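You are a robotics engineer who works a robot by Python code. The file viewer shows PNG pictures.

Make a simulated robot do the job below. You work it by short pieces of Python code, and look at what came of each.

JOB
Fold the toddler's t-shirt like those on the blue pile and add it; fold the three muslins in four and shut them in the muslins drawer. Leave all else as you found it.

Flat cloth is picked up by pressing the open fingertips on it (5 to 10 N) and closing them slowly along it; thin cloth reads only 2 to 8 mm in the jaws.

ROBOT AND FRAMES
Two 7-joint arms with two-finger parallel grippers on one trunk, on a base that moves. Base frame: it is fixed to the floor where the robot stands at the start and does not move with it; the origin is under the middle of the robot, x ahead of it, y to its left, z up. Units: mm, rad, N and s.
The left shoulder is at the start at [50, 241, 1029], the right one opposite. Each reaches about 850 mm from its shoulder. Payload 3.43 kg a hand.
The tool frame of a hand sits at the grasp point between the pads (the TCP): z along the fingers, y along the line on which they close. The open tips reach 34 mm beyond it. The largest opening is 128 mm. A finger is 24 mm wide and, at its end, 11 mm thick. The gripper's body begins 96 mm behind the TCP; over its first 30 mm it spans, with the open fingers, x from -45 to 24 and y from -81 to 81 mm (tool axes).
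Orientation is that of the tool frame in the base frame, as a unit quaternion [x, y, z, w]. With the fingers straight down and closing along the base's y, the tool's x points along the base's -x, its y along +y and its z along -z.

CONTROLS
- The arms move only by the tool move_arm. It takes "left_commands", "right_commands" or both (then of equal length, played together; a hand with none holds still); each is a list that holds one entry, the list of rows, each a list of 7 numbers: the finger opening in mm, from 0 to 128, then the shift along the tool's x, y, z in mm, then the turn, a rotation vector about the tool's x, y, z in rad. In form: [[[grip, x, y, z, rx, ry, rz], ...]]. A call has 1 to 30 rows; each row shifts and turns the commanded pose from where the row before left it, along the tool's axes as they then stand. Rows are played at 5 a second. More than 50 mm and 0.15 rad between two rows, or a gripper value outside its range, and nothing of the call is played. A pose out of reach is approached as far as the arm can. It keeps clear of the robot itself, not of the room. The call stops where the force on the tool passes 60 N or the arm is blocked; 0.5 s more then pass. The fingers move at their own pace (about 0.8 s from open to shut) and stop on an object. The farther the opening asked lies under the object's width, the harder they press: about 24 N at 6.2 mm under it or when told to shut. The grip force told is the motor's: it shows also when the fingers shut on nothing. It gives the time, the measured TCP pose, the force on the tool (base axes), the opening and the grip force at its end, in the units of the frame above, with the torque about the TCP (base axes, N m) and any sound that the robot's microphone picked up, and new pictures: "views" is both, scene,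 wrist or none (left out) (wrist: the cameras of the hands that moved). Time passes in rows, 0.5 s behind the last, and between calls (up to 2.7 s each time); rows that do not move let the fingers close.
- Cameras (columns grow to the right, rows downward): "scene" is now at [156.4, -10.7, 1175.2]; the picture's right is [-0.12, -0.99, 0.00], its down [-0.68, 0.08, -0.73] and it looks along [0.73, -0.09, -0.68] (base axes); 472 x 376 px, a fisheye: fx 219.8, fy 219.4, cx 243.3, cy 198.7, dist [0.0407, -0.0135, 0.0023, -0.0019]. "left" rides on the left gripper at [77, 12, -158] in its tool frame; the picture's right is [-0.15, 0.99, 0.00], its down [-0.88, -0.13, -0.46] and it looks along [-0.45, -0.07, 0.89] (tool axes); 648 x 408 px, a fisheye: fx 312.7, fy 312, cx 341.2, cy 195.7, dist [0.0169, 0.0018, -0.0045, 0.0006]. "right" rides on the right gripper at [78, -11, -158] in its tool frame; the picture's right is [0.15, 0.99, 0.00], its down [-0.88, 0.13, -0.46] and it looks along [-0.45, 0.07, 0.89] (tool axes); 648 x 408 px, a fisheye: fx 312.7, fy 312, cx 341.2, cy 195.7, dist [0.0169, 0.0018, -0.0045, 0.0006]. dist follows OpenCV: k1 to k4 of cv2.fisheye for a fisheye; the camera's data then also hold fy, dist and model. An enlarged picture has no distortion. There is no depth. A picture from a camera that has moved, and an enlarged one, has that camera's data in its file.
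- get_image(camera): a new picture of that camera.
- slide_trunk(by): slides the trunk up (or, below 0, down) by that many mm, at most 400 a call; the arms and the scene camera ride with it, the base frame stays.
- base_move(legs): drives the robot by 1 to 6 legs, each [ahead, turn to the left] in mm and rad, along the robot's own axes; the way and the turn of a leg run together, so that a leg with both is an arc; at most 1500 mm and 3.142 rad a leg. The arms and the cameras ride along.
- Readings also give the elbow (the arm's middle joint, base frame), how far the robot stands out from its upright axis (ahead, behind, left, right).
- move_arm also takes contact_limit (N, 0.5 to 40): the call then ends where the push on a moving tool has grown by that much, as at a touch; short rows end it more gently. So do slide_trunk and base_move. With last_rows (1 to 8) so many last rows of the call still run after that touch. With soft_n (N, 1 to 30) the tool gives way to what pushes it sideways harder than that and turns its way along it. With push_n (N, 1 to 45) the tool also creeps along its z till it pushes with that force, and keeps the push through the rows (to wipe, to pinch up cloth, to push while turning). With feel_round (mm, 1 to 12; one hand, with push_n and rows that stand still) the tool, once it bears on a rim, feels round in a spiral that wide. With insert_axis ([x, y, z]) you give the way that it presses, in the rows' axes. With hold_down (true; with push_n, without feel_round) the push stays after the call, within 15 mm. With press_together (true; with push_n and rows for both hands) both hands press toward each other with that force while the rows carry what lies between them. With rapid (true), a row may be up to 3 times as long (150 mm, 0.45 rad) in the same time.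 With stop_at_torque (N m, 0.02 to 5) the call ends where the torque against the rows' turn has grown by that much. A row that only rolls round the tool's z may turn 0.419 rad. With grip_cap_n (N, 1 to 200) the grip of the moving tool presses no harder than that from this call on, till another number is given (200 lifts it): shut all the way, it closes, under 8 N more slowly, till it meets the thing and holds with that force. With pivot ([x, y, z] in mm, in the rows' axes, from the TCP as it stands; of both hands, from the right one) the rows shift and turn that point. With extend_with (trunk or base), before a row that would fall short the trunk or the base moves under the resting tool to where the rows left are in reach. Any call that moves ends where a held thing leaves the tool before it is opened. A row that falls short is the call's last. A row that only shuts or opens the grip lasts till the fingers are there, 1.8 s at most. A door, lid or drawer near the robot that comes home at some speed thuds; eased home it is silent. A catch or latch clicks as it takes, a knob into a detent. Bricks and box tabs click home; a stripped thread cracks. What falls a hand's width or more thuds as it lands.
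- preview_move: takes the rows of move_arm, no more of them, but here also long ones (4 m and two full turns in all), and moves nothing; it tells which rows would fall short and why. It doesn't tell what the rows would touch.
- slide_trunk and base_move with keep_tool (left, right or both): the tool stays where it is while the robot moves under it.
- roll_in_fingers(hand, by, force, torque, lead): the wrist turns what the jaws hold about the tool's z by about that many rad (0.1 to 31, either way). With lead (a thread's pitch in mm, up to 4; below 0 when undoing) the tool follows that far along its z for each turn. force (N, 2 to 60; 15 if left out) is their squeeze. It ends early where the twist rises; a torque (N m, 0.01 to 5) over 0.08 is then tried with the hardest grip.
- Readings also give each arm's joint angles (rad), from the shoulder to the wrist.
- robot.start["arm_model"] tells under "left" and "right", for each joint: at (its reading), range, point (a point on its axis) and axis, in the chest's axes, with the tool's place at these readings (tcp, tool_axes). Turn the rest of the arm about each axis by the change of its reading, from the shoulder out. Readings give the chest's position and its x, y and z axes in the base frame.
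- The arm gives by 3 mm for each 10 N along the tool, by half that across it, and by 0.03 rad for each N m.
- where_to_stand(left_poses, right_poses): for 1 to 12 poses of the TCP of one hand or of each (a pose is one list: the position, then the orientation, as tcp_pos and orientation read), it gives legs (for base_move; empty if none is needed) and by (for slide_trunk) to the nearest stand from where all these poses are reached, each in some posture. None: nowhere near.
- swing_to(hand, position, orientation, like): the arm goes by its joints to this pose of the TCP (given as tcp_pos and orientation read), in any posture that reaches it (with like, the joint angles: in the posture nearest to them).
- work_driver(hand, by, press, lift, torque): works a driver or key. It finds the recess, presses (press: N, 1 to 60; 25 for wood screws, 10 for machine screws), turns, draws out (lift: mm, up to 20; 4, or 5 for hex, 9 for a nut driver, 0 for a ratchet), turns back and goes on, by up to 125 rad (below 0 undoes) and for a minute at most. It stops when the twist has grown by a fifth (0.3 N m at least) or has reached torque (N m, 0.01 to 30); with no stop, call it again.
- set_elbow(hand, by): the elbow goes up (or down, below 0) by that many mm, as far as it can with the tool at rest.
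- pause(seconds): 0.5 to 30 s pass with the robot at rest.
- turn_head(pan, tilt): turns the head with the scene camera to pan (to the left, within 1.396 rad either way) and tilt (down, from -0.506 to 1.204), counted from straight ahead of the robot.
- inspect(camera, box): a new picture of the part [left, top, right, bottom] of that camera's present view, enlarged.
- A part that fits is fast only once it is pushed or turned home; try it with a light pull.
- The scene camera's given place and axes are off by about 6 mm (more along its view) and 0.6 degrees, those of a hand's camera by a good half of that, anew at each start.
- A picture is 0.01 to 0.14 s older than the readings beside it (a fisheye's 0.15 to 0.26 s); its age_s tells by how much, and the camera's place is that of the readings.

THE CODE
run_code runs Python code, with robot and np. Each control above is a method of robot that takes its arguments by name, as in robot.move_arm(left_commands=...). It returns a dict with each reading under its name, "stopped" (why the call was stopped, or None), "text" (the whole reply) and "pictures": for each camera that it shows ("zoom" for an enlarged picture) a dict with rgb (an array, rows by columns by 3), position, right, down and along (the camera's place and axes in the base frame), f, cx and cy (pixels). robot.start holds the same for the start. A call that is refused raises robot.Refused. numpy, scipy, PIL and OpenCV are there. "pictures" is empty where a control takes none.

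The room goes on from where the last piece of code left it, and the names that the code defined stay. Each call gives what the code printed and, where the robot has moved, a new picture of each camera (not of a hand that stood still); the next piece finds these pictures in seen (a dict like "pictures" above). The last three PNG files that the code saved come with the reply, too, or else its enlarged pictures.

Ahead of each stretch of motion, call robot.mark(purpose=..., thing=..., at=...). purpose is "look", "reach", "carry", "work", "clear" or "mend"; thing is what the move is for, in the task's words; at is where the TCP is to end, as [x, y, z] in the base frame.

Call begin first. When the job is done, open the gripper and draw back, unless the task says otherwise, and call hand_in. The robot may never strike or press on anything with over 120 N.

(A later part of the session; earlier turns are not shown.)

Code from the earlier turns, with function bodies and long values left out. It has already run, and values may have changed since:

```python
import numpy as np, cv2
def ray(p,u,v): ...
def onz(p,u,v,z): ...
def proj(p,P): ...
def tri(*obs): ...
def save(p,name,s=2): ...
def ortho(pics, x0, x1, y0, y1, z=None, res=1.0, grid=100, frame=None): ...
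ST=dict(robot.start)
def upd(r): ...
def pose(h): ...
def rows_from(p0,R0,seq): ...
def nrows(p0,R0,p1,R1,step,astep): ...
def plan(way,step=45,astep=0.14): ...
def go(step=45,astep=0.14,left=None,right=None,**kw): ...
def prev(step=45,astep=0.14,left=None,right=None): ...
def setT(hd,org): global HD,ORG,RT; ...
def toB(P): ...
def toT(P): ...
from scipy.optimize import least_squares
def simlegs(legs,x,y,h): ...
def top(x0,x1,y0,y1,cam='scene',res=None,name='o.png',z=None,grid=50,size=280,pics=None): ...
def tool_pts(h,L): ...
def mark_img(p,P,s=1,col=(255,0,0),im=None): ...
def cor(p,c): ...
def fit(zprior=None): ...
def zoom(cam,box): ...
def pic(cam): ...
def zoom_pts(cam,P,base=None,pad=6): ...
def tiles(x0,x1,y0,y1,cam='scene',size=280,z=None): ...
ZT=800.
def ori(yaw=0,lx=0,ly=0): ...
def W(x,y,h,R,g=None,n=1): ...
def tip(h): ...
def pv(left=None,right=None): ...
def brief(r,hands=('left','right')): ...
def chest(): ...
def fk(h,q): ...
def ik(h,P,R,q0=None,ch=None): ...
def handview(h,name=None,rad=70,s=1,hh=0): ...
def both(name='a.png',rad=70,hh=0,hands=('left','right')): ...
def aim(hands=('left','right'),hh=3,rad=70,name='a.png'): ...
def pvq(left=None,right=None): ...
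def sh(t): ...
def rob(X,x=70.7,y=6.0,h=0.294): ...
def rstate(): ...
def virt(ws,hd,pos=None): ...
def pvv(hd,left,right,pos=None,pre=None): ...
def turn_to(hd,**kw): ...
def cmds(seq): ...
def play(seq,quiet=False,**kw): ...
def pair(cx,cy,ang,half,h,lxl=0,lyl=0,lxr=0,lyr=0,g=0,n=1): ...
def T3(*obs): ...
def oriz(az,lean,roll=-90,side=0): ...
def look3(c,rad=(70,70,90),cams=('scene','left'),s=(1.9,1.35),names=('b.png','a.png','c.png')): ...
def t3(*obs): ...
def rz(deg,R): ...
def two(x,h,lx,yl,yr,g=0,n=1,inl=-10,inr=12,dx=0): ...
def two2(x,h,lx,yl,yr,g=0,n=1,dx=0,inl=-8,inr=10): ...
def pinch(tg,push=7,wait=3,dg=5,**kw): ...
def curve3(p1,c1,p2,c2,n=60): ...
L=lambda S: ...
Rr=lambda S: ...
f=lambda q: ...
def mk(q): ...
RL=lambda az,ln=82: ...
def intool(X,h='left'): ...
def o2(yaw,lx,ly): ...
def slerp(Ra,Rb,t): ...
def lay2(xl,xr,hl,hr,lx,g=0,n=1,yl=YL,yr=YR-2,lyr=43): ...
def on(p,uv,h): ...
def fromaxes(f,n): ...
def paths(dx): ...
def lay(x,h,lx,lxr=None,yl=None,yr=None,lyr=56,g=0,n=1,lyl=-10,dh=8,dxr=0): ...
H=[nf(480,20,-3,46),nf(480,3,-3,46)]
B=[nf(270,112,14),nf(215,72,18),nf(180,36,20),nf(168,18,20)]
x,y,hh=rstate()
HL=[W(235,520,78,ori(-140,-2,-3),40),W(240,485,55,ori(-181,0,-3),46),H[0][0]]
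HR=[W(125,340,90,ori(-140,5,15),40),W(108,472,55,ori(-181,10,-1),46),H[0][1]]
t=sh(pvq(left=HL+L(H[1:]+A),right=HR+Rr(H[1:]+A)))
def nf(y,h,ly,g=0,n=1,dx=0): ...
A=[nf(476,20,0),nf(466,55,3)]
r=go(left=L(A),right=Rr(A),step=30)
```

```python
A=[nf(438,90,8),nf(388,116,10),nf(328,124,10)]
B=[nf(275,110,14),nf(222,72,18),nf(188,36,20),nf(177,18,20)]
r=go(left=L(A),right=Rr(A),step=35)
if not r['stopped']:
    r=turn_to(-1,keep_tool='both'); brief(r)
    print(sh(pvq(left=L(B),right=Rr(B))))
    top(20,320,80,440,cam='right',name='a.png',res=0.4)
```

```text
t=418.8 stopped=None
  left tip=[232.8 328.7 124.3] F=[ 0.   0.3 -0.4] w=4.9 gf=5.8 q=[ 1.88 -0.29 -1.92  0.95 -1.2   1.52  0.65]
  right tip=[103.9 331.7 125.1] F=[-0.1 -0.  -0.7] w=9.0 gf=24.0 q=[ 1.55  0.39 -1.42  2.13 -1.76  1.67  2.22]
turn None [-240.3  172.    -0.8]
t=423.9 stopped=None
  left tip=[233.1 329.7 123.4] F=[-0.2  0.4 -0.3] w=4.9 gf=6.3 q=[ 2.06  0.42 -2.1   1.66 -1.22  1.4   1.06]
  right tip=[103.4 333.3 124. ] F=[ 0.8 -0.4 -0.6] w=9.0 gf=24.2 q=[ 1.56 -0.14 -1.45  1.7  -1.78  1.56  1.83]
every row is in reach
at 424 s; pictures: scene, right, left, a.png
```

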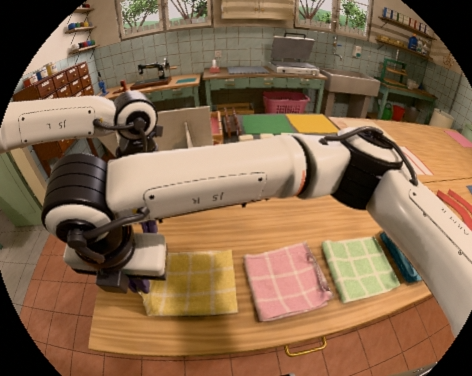

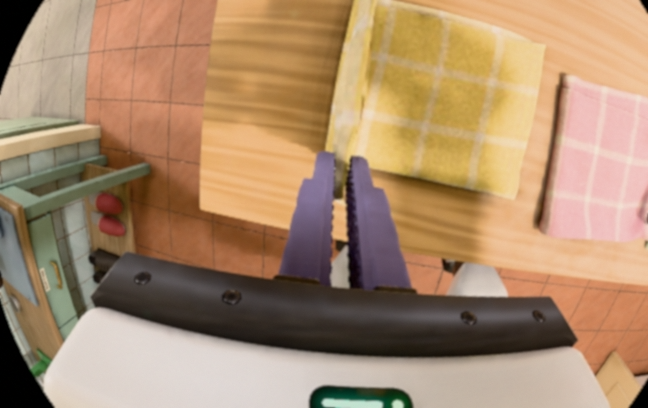

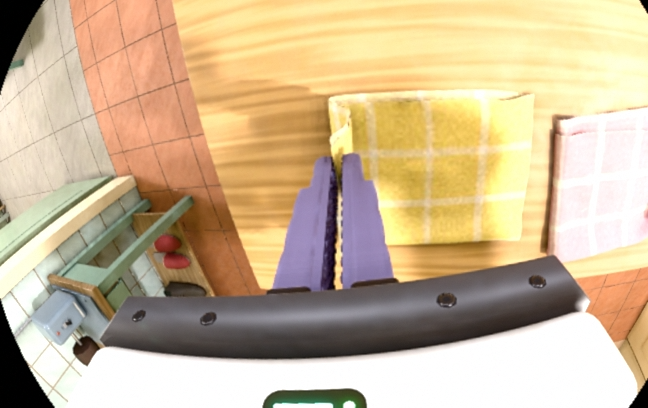

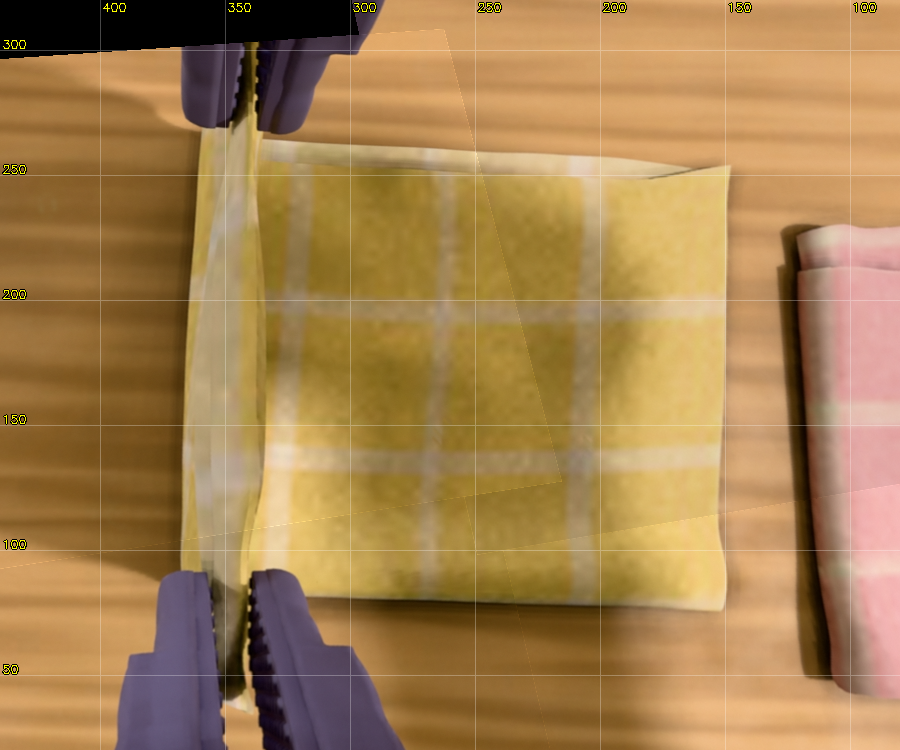

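```python
B=[nf(275,108,14),nf(225,70,18),nf(192,36,20),nf(182,18,20)]
r=go(left=L(B),right=Rr(B),step=25)
both(rad=80,hh=10)
top(20,320,80,440,name='b.png',res=0.4)
```

```text
t=426.2 stopped=None
  left tip=[228.1 179.6  16.6] F=[0.  0.  0.3] w=4.9 gf=6.4 q=[ 1.75 -0.19 -2.14  1.15 -1.25  1.44  1.22]
  right tip=[100.  183.6  20.2] F=[ 0.3  0.5 -0.4] w=9.0 gf=24.1 q=[ 1.28  0.52 -1.59  2.23 -2.09  1.27  1.73]
at 426 s; pictures: scene, right, left, a.png, b.png
```

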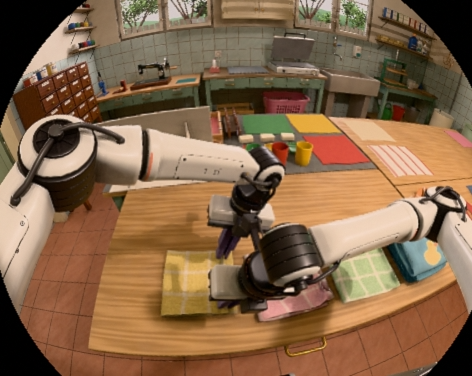

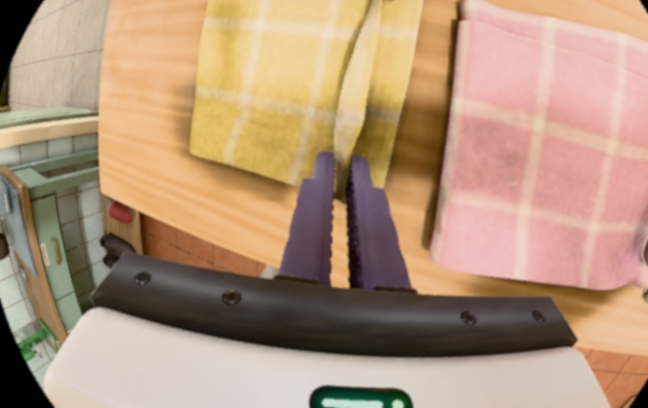

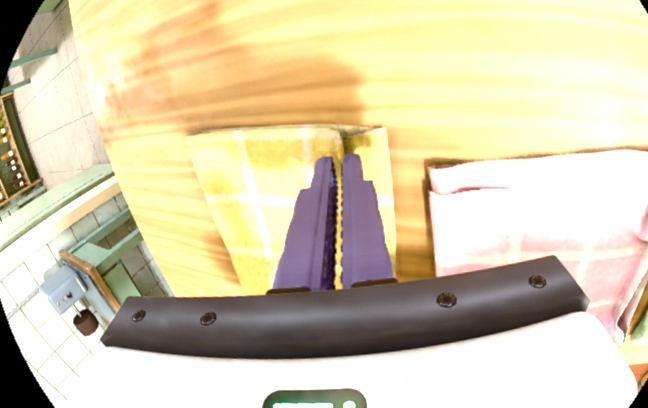

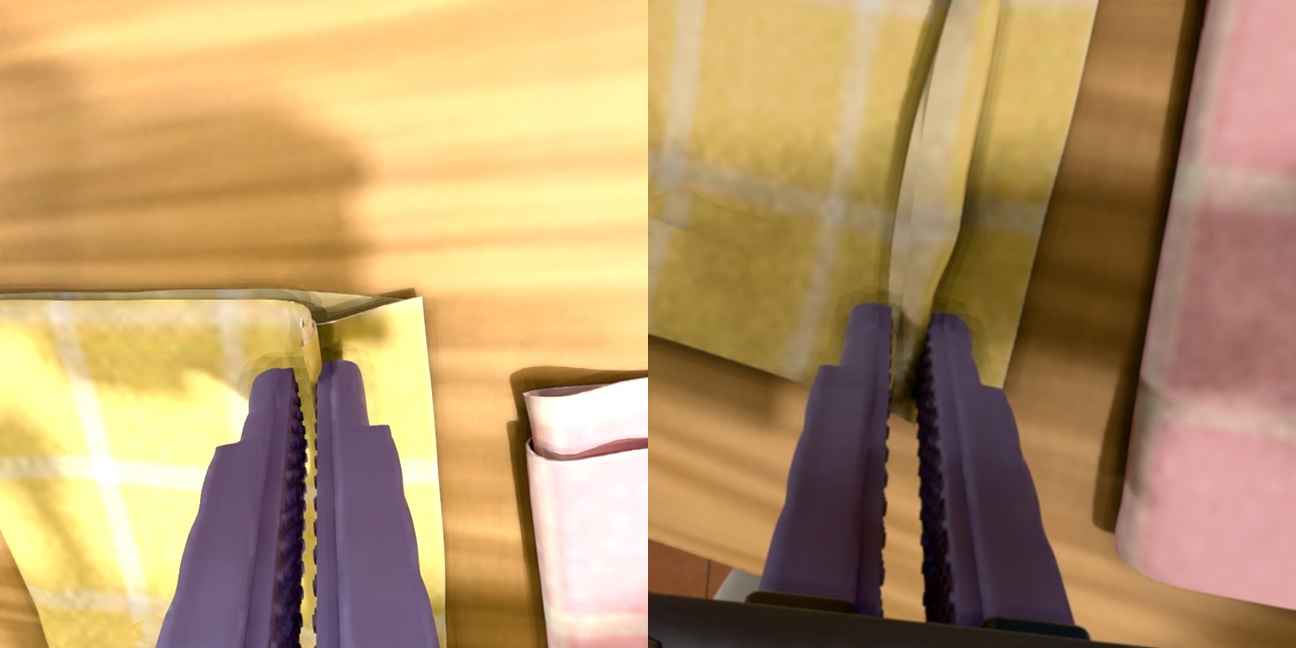

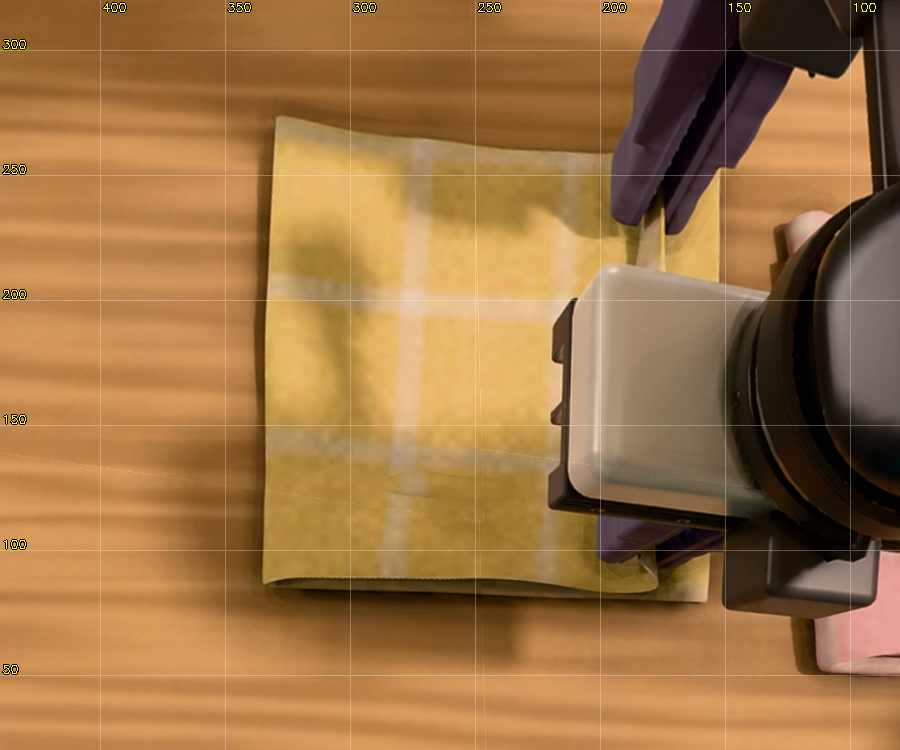

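```python
C=[nf(178,17,20,0),nf(173,18,16,26,2),nf(148,24,4,26,3),nf(140,45,0,26),nf(140,85,0,30)]
print(sh(pvq(left=L(C),right=Rr(C))))
robot.mark(purpose='clear',thing='yellow muslin',at=list(map(float,C[-1][0][0])))
r=go(left=L(C),right=Rr(C),step=25)
both(rad=120,hh=5)
top(20,320,80,440,name='b.png',res=0.4)
```

```text
every row is in reach
t=428.7 stopped=None
  left tip=[225.7 139.7  87. ] F=[ 0.8  0.9 -0.1] w=30.1 gf=0.1 q=[ 1.86  0.04 -1.95  1.36 -1.19  1.3   1.21]
  right tip=[ 99.8 142.5  84. ] F=[ 0.8  1.2 -0.3] w=30.1 gf=0.0 q=[ 1.51  0.34 -1.52  2.16 -1.77  1.66  1.8 ]
at 429 s; pictures: scene, right, left, a.png, b.png
```

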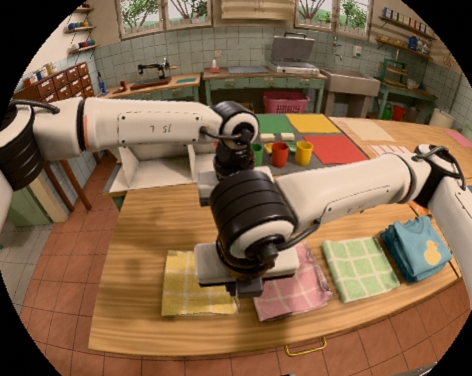

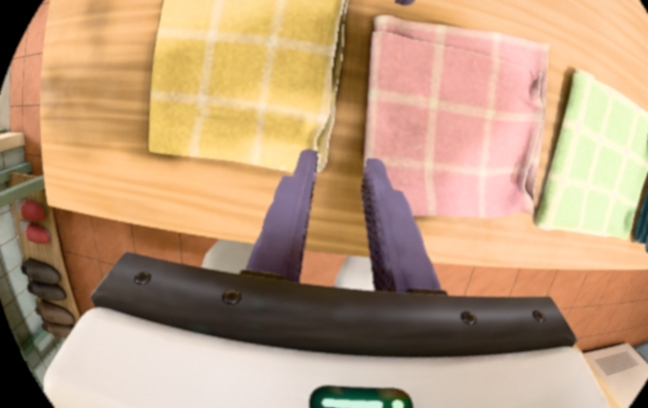

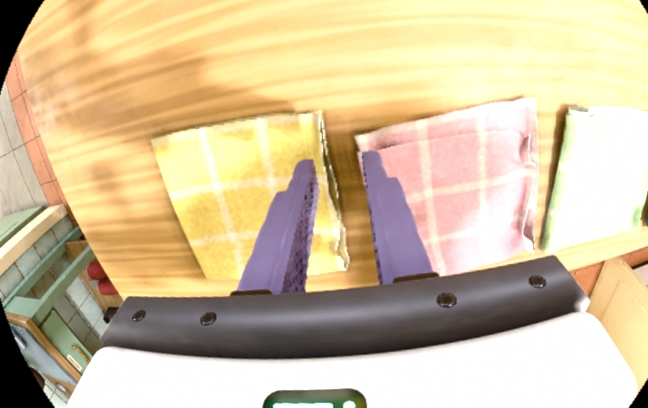

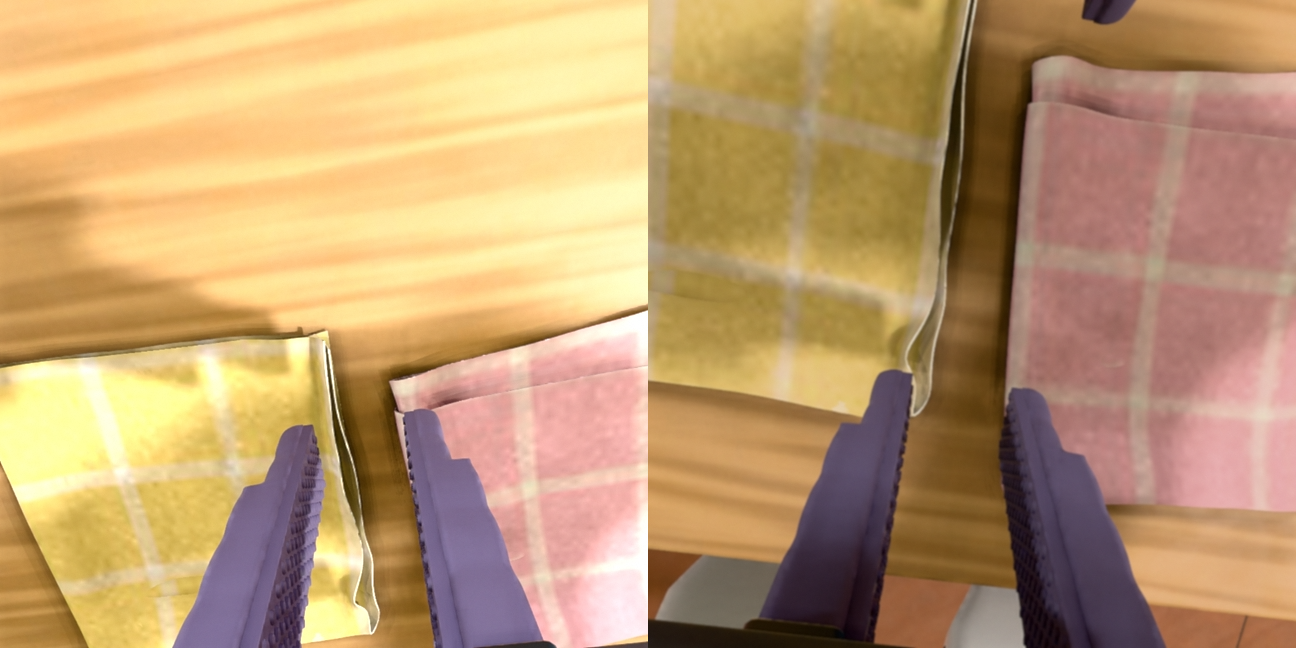

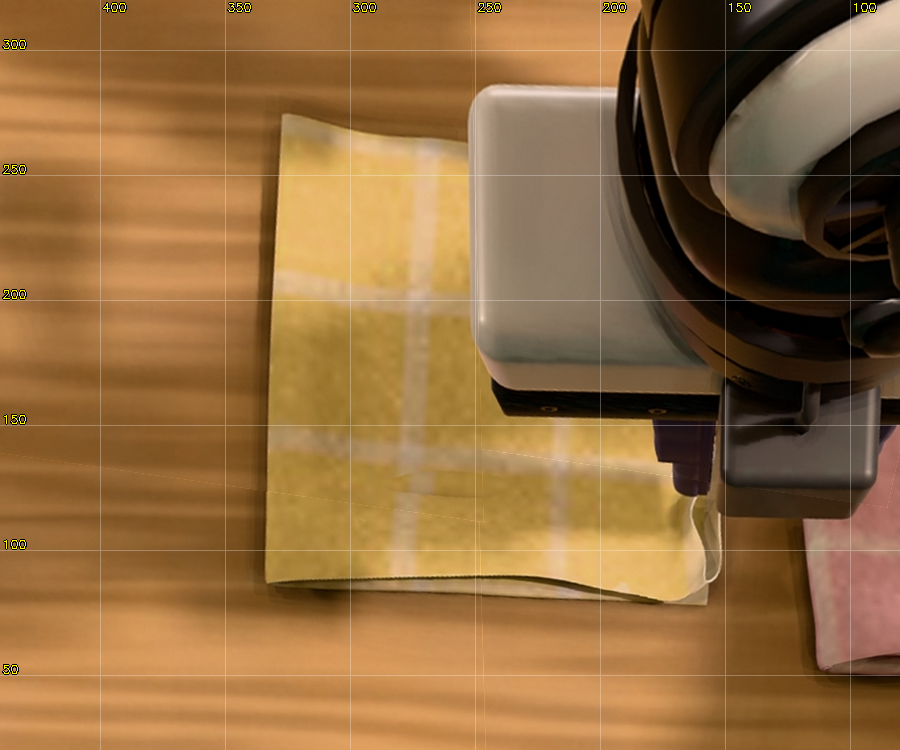

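```python
x,y,hh=rstate()
for pos in ((-480,40),(-480,100)):
  for ln in (15,0,-12):
    ws=[W(-45,-8,60,ori(-90,ln,0),30),W(-45,-8,-85,ori(-90,ln,0),30)]+[W(xx,-8,-85,ori(-90,ln,0),0) for xx in (-200,-230,-260,-290,-320)]
    pl=[W(x+400,y+330,150,ori(-150,0,0))]*len(ws)
    print(pos,ln,sh(pvq(left=pl,right=virt(ws,0,pos)))[:150])
z=zoom_pts('scene',[toB([a,b,c]) for a in (-60,20) for b in (-80,70) for c in (700,800)]); save(z,'a.png',900/z['rgb'].shape[0])
```

```text
(-480, 40) 15 right hand would fall short: row 5, 6, 7 (row 5: the arm would meet the robot's body; short by 20.0 mm and 0.0 rad; no clear posture reaches the last 
(-480, 40) 0 right hand would fall short: row 7 (row 7: the arm would meet the robot's body; short by 10.0 mm and 0.0 rad; no clear posture reaches the last pose f
(-480, 40) -12 every row is in reach
(-480, 100) 15 right hand would fall short: row 5, 6, 7 (row 5: the arm would meet the robot's body; short by 20.0 mm and 0.0 rad; no clear posture reaches the last 
(-480, 100) 0 right hand would fall short: row 7 (row 7: the arm would meet the robot's body; short by 10.0 mm and 0.0 rad; no clear posture reaches the last pose f
(-480, 100) -12 every row is in reach
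at 429 s; pictures: scene, a.png
```

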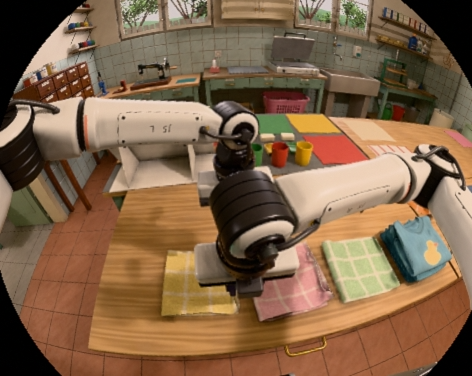

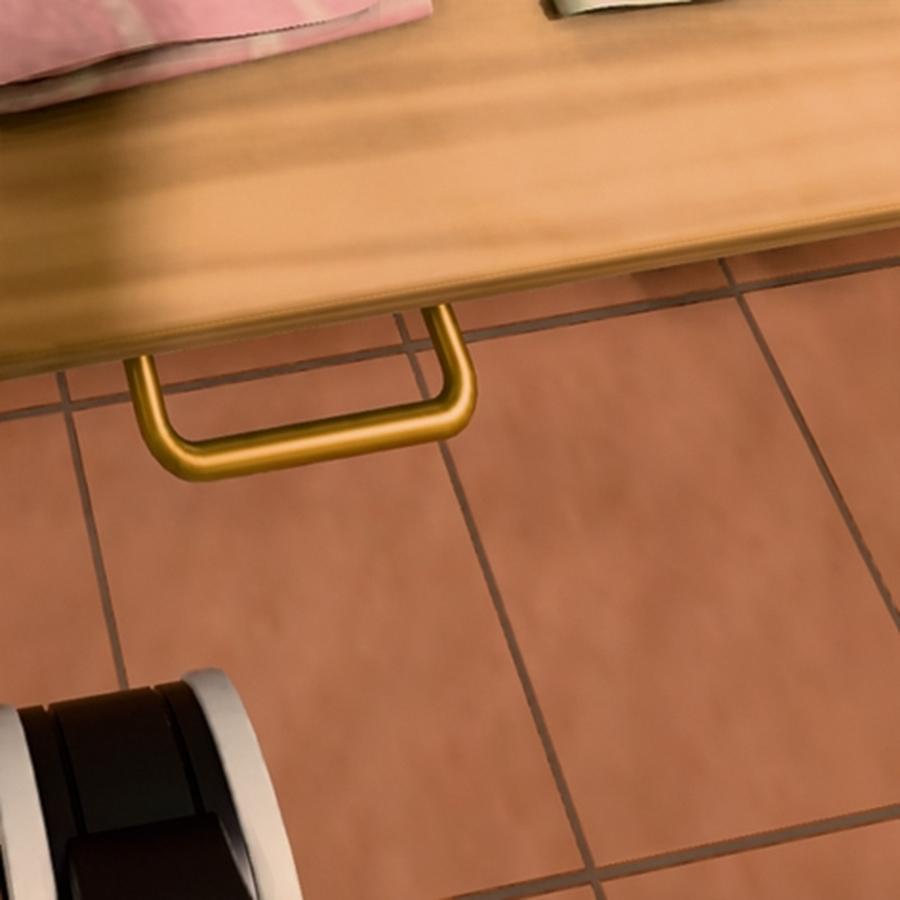

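```python
def mk(q): return [[-q[0],q[1]],[-q[0],-q[1]-np.radians(hh)]]
q=least_squares(lambda q: simlegs(mk(q),x,y,np.radians(hh))[:2]-[-465,65],[130,.9]).x
legs=[[float(a),float(b)] for a,b in mk(q)]; print(legs)
Lw=virt([W(0,310,110,ori(-110,10,0),44)],0,(-465,65)); Rw=virt([W(-70,-110,100,ori(-110,0,0),30)],0,(-465,65))
t=sh(pvq(left=Lw,right=Rw)); print(t)
robot.mark(purpose='reach',thing='muslins drawer',at=list(map(float,W(-45,-8,-85,ori(-90,0,0))[0])))
r=go(left=Lw,right=Rw); print(ST['stands out'])
if not r['stopped']:
    r=upd(robot.base_move(legs=legs)); print(r['stopped'],np.round(rstate(),1)); brief(r)
    ps=look3((-10,-8,-70),rad=(35,260,70),cams=('scene',),names=('a.png',))
    ps=look3((-25,-8,-70),rad=(30,70,50),cams=('scene','right'),names=('b.png','c.png'))
```

```text
[[-128.78259444219327, 0.9097479748808184], [-128.78259444219327, -0.8957479748808184]]
every row is in reach
t=431.4 stopped=None
  left tip=[229.7 408.7 109.4] F=[ 0.5 -0.4 -0.4] w=47.0 gf=0.1 q=[ 2.14  0.86 -2.2   1.97 -1.44  1.18  2.23]
  right tip=[152.8 -11.5 101. ] F=[0. 0. 0.] w=30.1 gf=0.1 q=[ 1.55  0.82 -1.48  2.05 -1.55  1.65  0.01]
[512.0, 280.0, 538.0, 515.0]
None [-465.5   72.5   -1.3]
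t=436.5 stopped=None
  left tip=[  1.7 302.1 109.6] F=[-0.5  1.2  0.4] w=44.1 gf=0.1 q=[ 2.14  0.86 -2.2   1.97 -1.44  1.19  2.23]
  right tip=[ -77.8 -117.3  100.1] F=[0.3 0.5 0. ] w=30.1 gf=0.0 q=[ 1.55  0.82 -1.48  2.04 -1.55  1.65  0.  ]
at 437 s; pictures: scene, right, left, a.png, b.png, c.png
```

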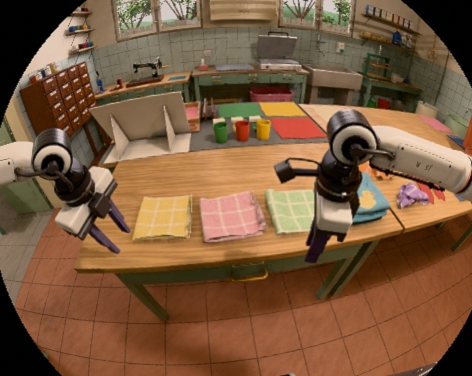

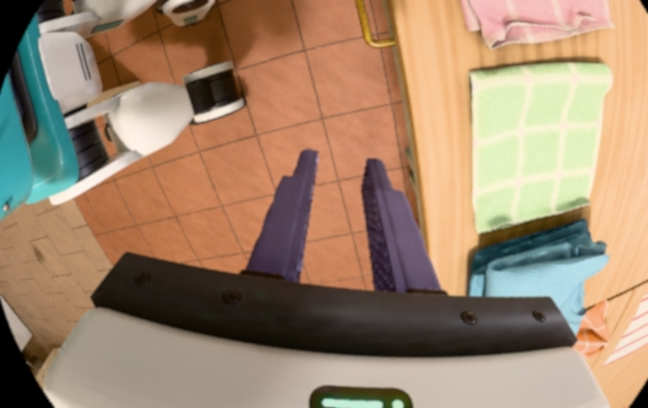

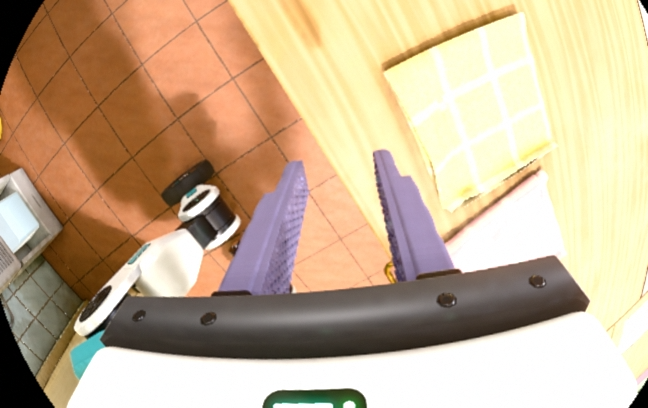

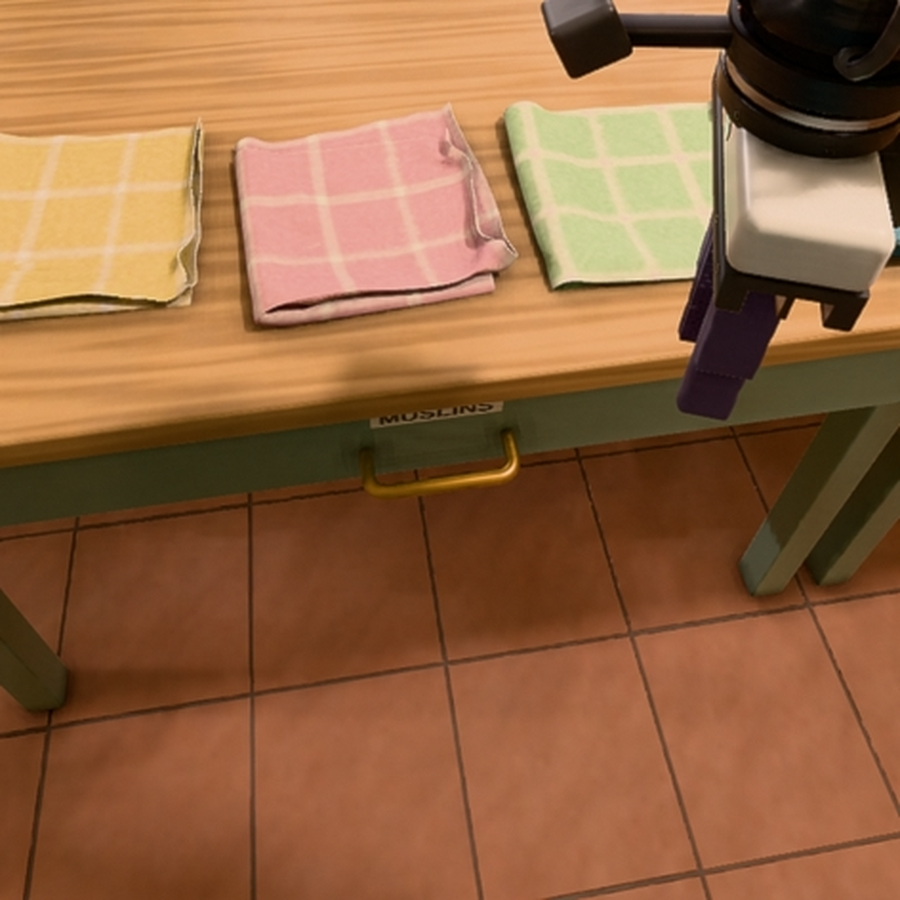

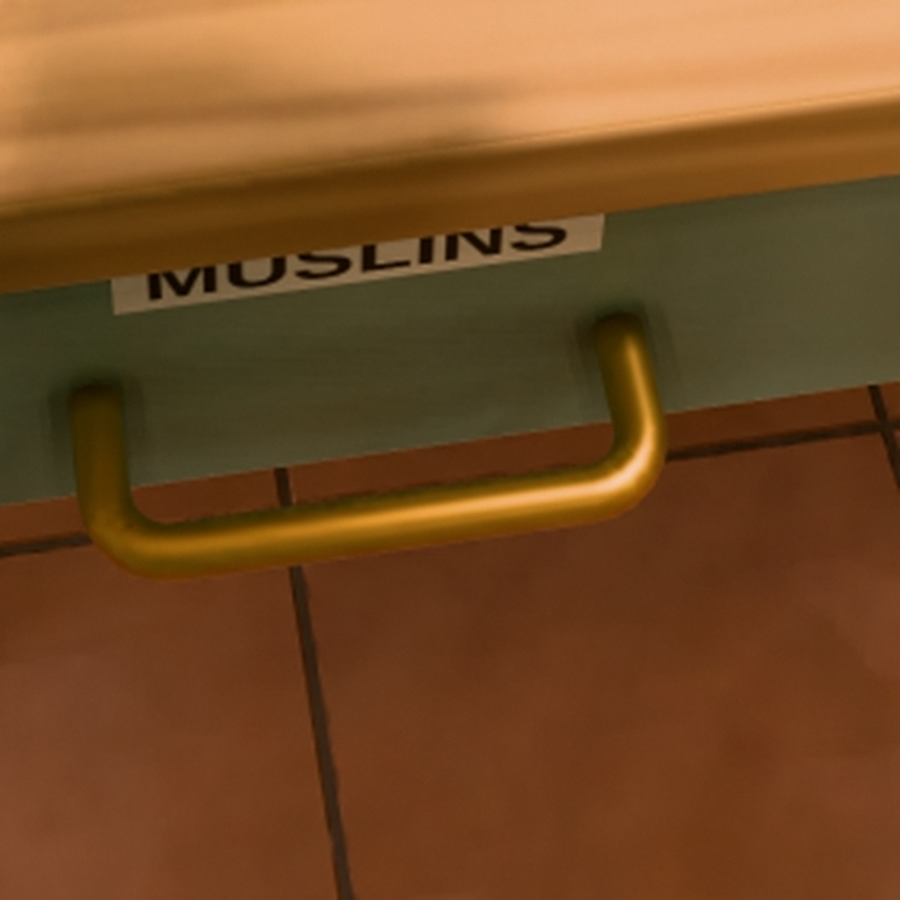

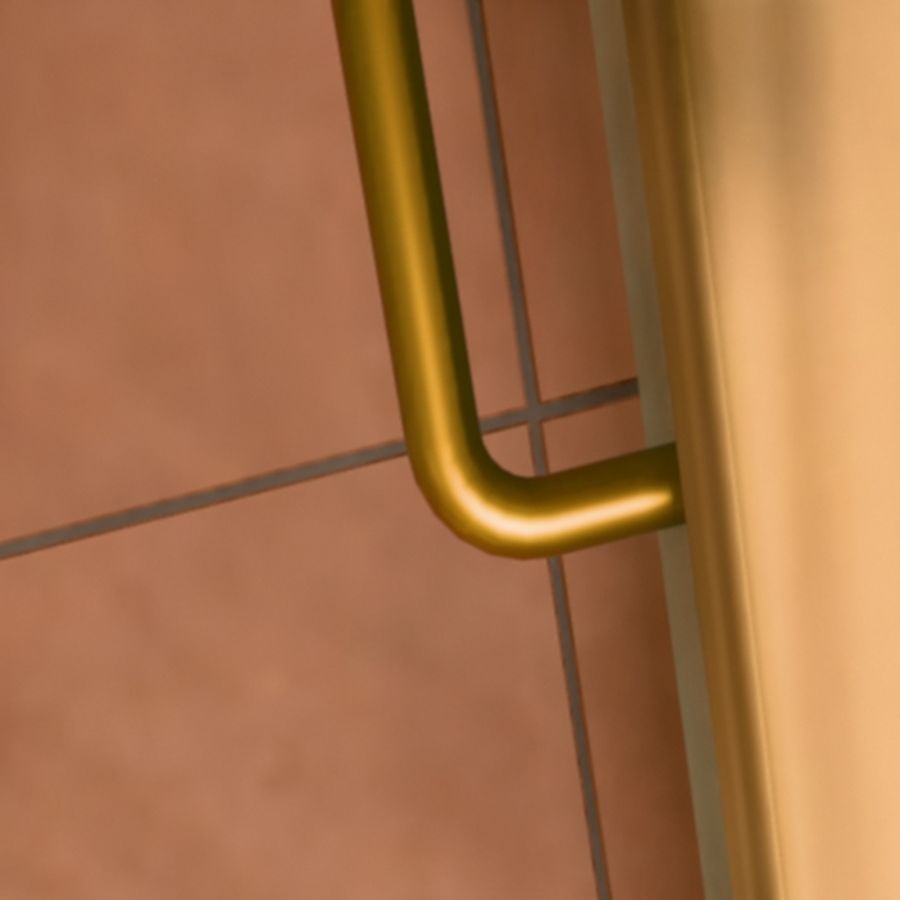

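```python
S,Rc=ps
print('bend',t3((S,630,481),(Rc,468,497)))
print('bar'); curve3(Rc,[(372,0),(400,170),(430,350)],S,[(160,550),(380,521),(600,492)])
print('post'); curve3(Rc,[(660,485)],S,[(638,430),(617,330)])
print('front bottom'); curve3(Rc,[(590,0),(640,400),(703,880)],S,[(0,505),(450,442),(900,382)])
print('top lower edge'); curve3(Rc,[(624,0),(672,400),(730,880)],S,[(0,293),(450,234),(900,176)])
print('top upper edge'); curve3(Rc,[(683,0),(728,400),(778,880)],S,[(0,208),(450,146),(900,88)])
print('left post',[on(S,(95,400),h).tolist() for h in (-85,-80,-75)],[on(S,(125,540),h).tolist() for h in (-85,-80,-75)])
z=zoom_pts('scene',[toB([a,b,c]) for a in (0,20) for b in (-520,-150) for c in (690,800)]); save(z,'a.png',900/z['rgb'].shape[0]); za=z; za['k']=900/z['rgb'].shape[0]
z=zoom_pts('scene',[toB([a,b,c]) for a in (0,20) for b in (150,520) for c in (690,800)]); save(z,'b.png',900/z['rgb'].shape[0]); zb=z; zb['k']=900/z['rgb'].shape[0]
```

```text
bend (array([-24.5, -42.6, -88.6]), array([1.6, 1.6]))
bar
(372, 0) (array([-25.5,  15.2, -88.9]), array([0., 0.]))
(400, 170) (array([-25.4,  -2.7, -89.8]), array([0.1, 0.1]))
(430, 350) (array([-25.5, -23.2, -90.1]), array([0., 0.]))
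post
(660, 485) (array([ -0.4, -46. , -78.9]), array([0.6, 0.6]))
front bottom
(590, 0) (array([   7.4,   14.1, -128.2]), array([0.2, 0.2]))
(640, 400) (array([   6.4,  -35. , -126.6]), array([0.1, 0.1]))
(703, 880) (array([   6.3, -102.2, -128.2]), array([0.1, 0.1]))
top lower edge
(624, 0) (array([ -5.5,   0.5, -27.8]), array([0., 0.]))
(672, 400) (array([ -5.8, -36.4, -28. ]), array([0.2, 0.2]))
(730, 880) (array([ -6.6, -87.8, -27.4]), array([0., 0.]))
top upper edge
(683, 0) (array([-4.4, -3.8, -1.8]), array([0.1, 0.1]))
(728, 400) (array([ -5.1, -38.2,  -0.6]), array([0.1, 0.1]))
(778, 880) (array([ -6.1, -84.7,   0.4]), array([0., 0.]))
left post [[3.6, 51.7, -85.0], [0.9, 51.8, -80.0], [-1.8, 51.8, -75.0]] [[-24.2, 49.2, -85.0], [-26.6, 49.3, -80.0], [-29.1, 49.4, -75.0]]
at 437 s; pictures: a.png, b.png
```

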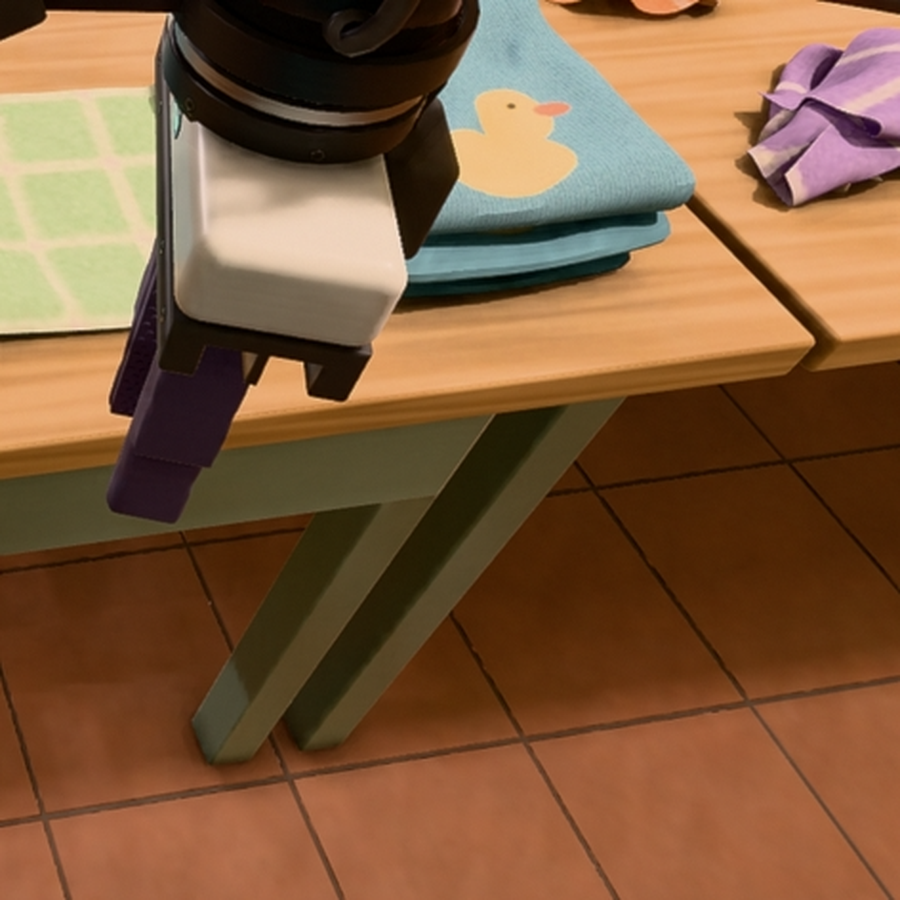

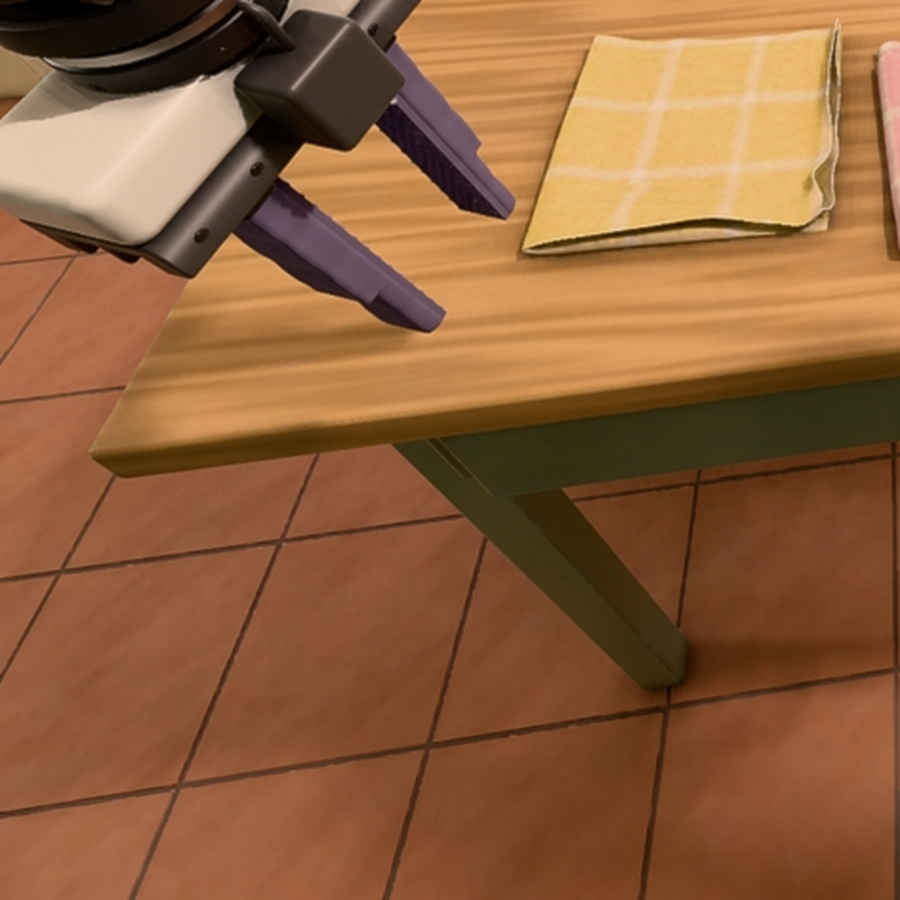

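```python
BAR=np.array([-25.4,2,-89.])
def hb(pull,ln,g,depth=14,off=0,n=1):
    R=ori(-90,ln,0); f=RT.inv().apply(R.apply([0,0,1])); c=RT.inv().apply(R.apply([0,1,0]))
    return W(*(BAR+[-pull,0,0]+depth*f+off*c),R,g,n)
ws=[hb(0,20,24,-90,-3),hb(0,24,24,-25,-3)]
nx=[hb(0,24,24,14,-3),hb(0,24,7),hb(25,24,7),hb(110,18,7),hb(190,8,7),hb(250,0,7),hb(250,0,20,14,-2),hb(250,0,20,-90,-2)]
t=sh(pvq(right=ws+nx)); print(t)
if 'every' in t:
    r=go(right=ws,step=40)
    ps=look3((-25,2,-80),rad=(35,45,25),cams=('scene','right'))
    X=intool(BAR,'right'); print(X)
```

```text
right hand would fall short: row 10 (row 10: the arm would meet the robot's body; short by 83.0 mm and 0.0 rad; no clear posture reaches the last pose from here; it does with the base -100.0 mm ahead and 0.0 to
at 437 s; pictures: scene
```

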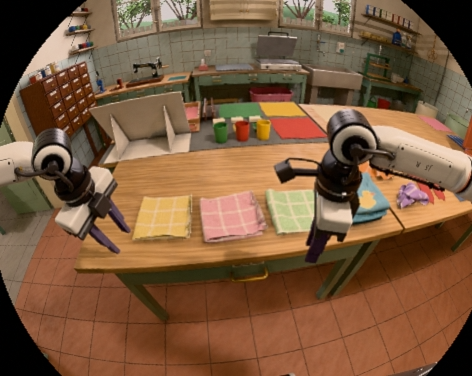

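```python
for pull in (250,240):
    x0=BAR[0]-pull
    out=[W(x0-2,2,-78,ori(-90,-3,0),20),W(x0-8,-5,-50,ori(-90,-12,0),16),W(x0-2,-5,-18,ori(-90,-20,0),16),W(x0+70,20,10,ori(-90,-10,0),30),W(0,150,60,ori(-90,8,0),44)]
    nx=[hb(0,24,24,14,-3),hb(0,24,7),hb(25,24,7),hb(110,18,7),hb(190,8,7),hb(pull,0,7),hb(pull,0,20,14,-2)]+out
    print(pull,sh(pvq(right=ws+nx)))
```

```text
250 every row is in reach
240 every row is in reach
at 437 s; pictures: scene
```

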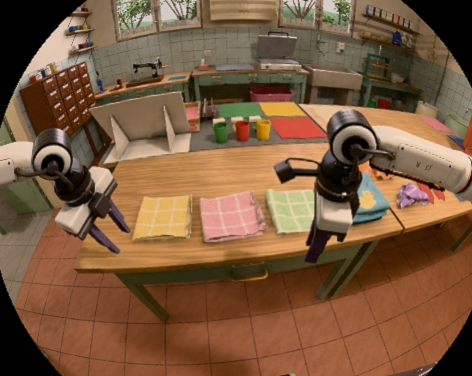

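```python
robot.mark(purpose='reach',thing='muslins drawer',at=list(map(float,hb(0,24,24)[0])))
r=go(right=ws,step=40)
ps=look3((-25,2,-80),rad=(35,45,25),cams=('scene','right'))
print(intool(BAR,'right'))
```

```text
t=438.7 stopped=None
  right tip=[-38.7   2.5 -67.4] F=[-1.3  0.1  0.7] w=24.1 gf=0.0 q=[ 1.27  0.42 -1.85  1.98 -2.42  1.37  0.14]
[-0.5  3.4 59.2]
at 439 s; pictures: scene, right, b.png, a.png
```

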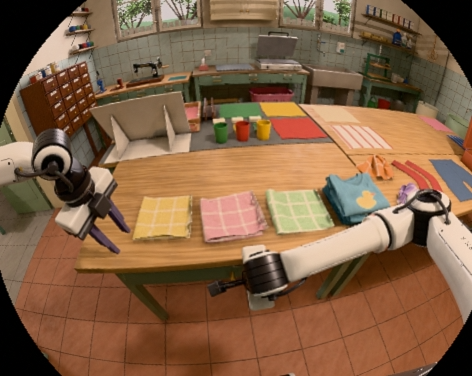

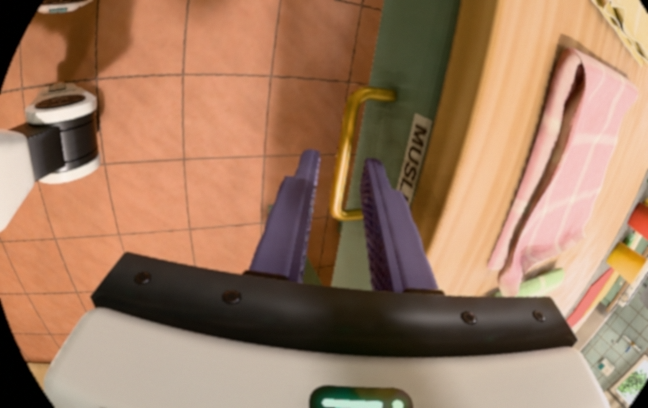

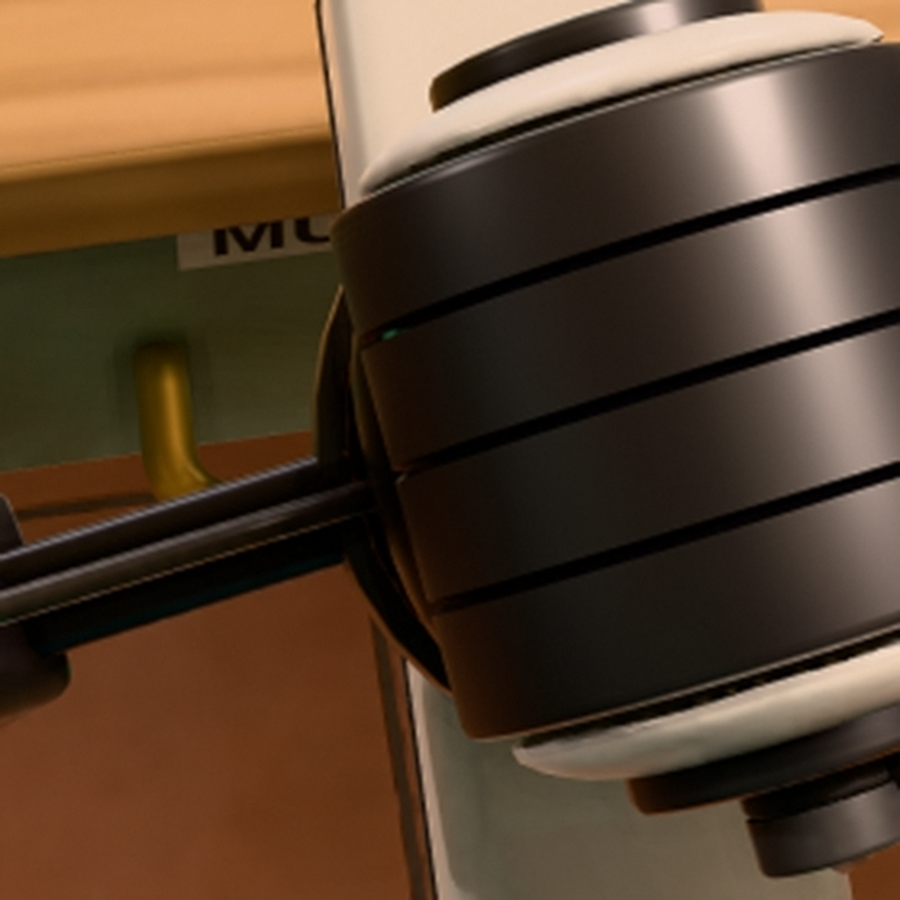

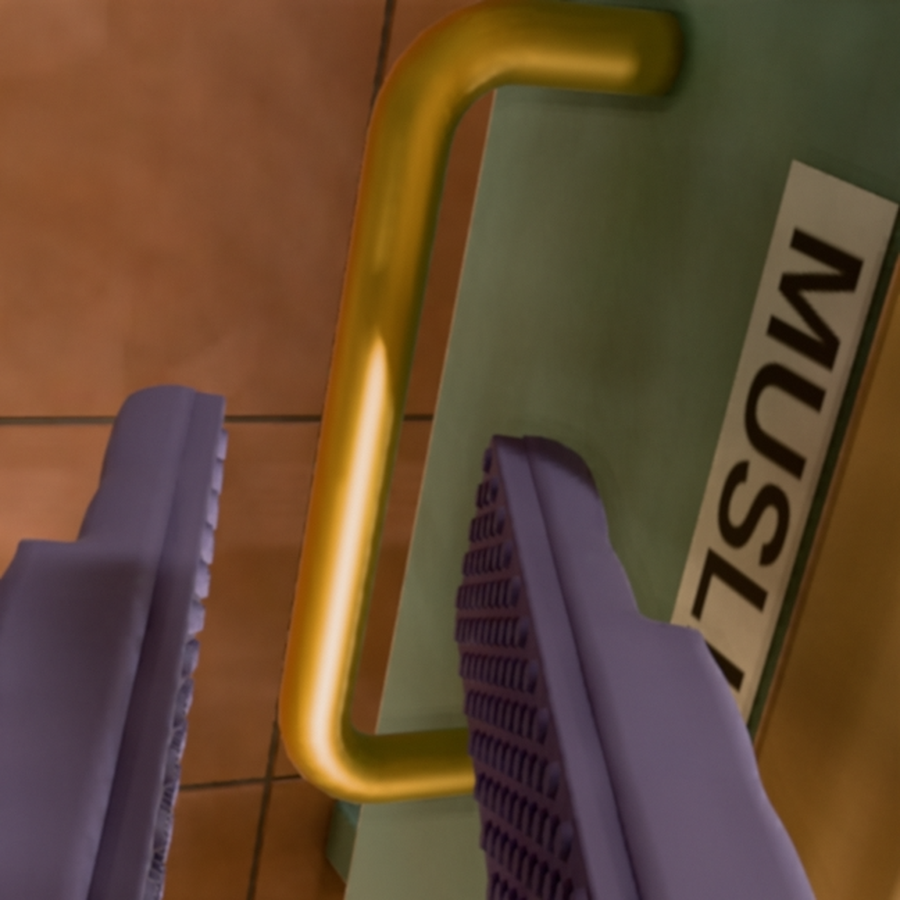

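```python
Rc=ps[1]
for yy in (30,2,-25):
    q_=np.ravel(proj(Rc,toB([BAR[0],yy,ZT+BAR[2]])))[:2]; print(np.round((q_+.5)*Rc['k']-.5))
r=go(right=[hb(0,24,24,14,-3,3),hb(0,24,7,14,0,3)],step=20)
if not r['stopped']:
    robot.mark(purpose='work',thing='muslins drawer',at=list(map(float,hb(250,0,7)[0])))
    r=go(right=[hb(22,24,7,n=4)],contact_limit=22)
```

```text
[415. 210.]
[379. 427.]
[347. 614.]
t=440.2 stopped=None
  right tip=[ -19.9    2.6 -103.4] F=[-0.9  1.6  0.8] w=10.2 gf=8.4 q=[ 1.22  0.4  -1.87  1.85 -2.47  1.28  0.1 ]
t=441.5 stopped=None
  right tip=[ -38.8    2.  -103.7] F=[ 5.5  4.8 -8.4] w=10.2 gf=13.5 q=[ 1.2   0.42 -1.88  1.92 -2.5   1.31  0.14]
at 442 s; pictures: scene, right
```

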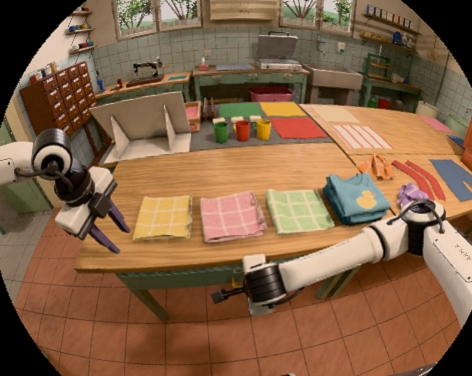

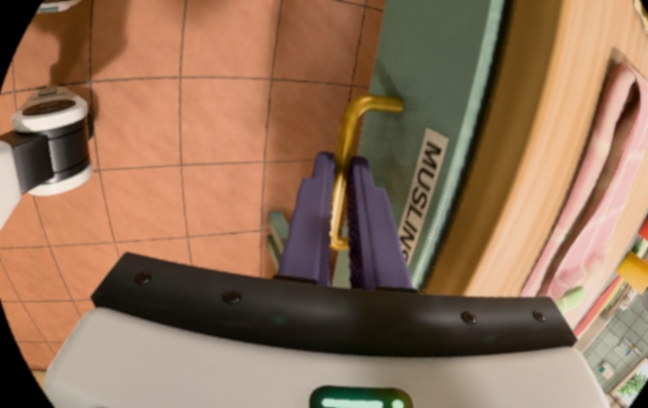

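```python
r=go(right=[hb(40,24,13,15),hb(110,18,13,15),hb(190,8,13,15),hb(235,2,13,15),hb(250,0,13,15,n=2)],step=22)
ps=look3((-130,0,-80),rad=(130,440,40),cams=('scene',),names=('a.png',))
```

```text
t=445.0 stopped=None
  right tip=[-262.1    4.8  -96.8] F=[24.1 -2.2  2.7] w=17.9 gf=12.7 q=[ 1.06  0.39 -1.9   2.28 -2.31  1.54  0.41]
at 445 s; pictures: scene, right, a.png
```

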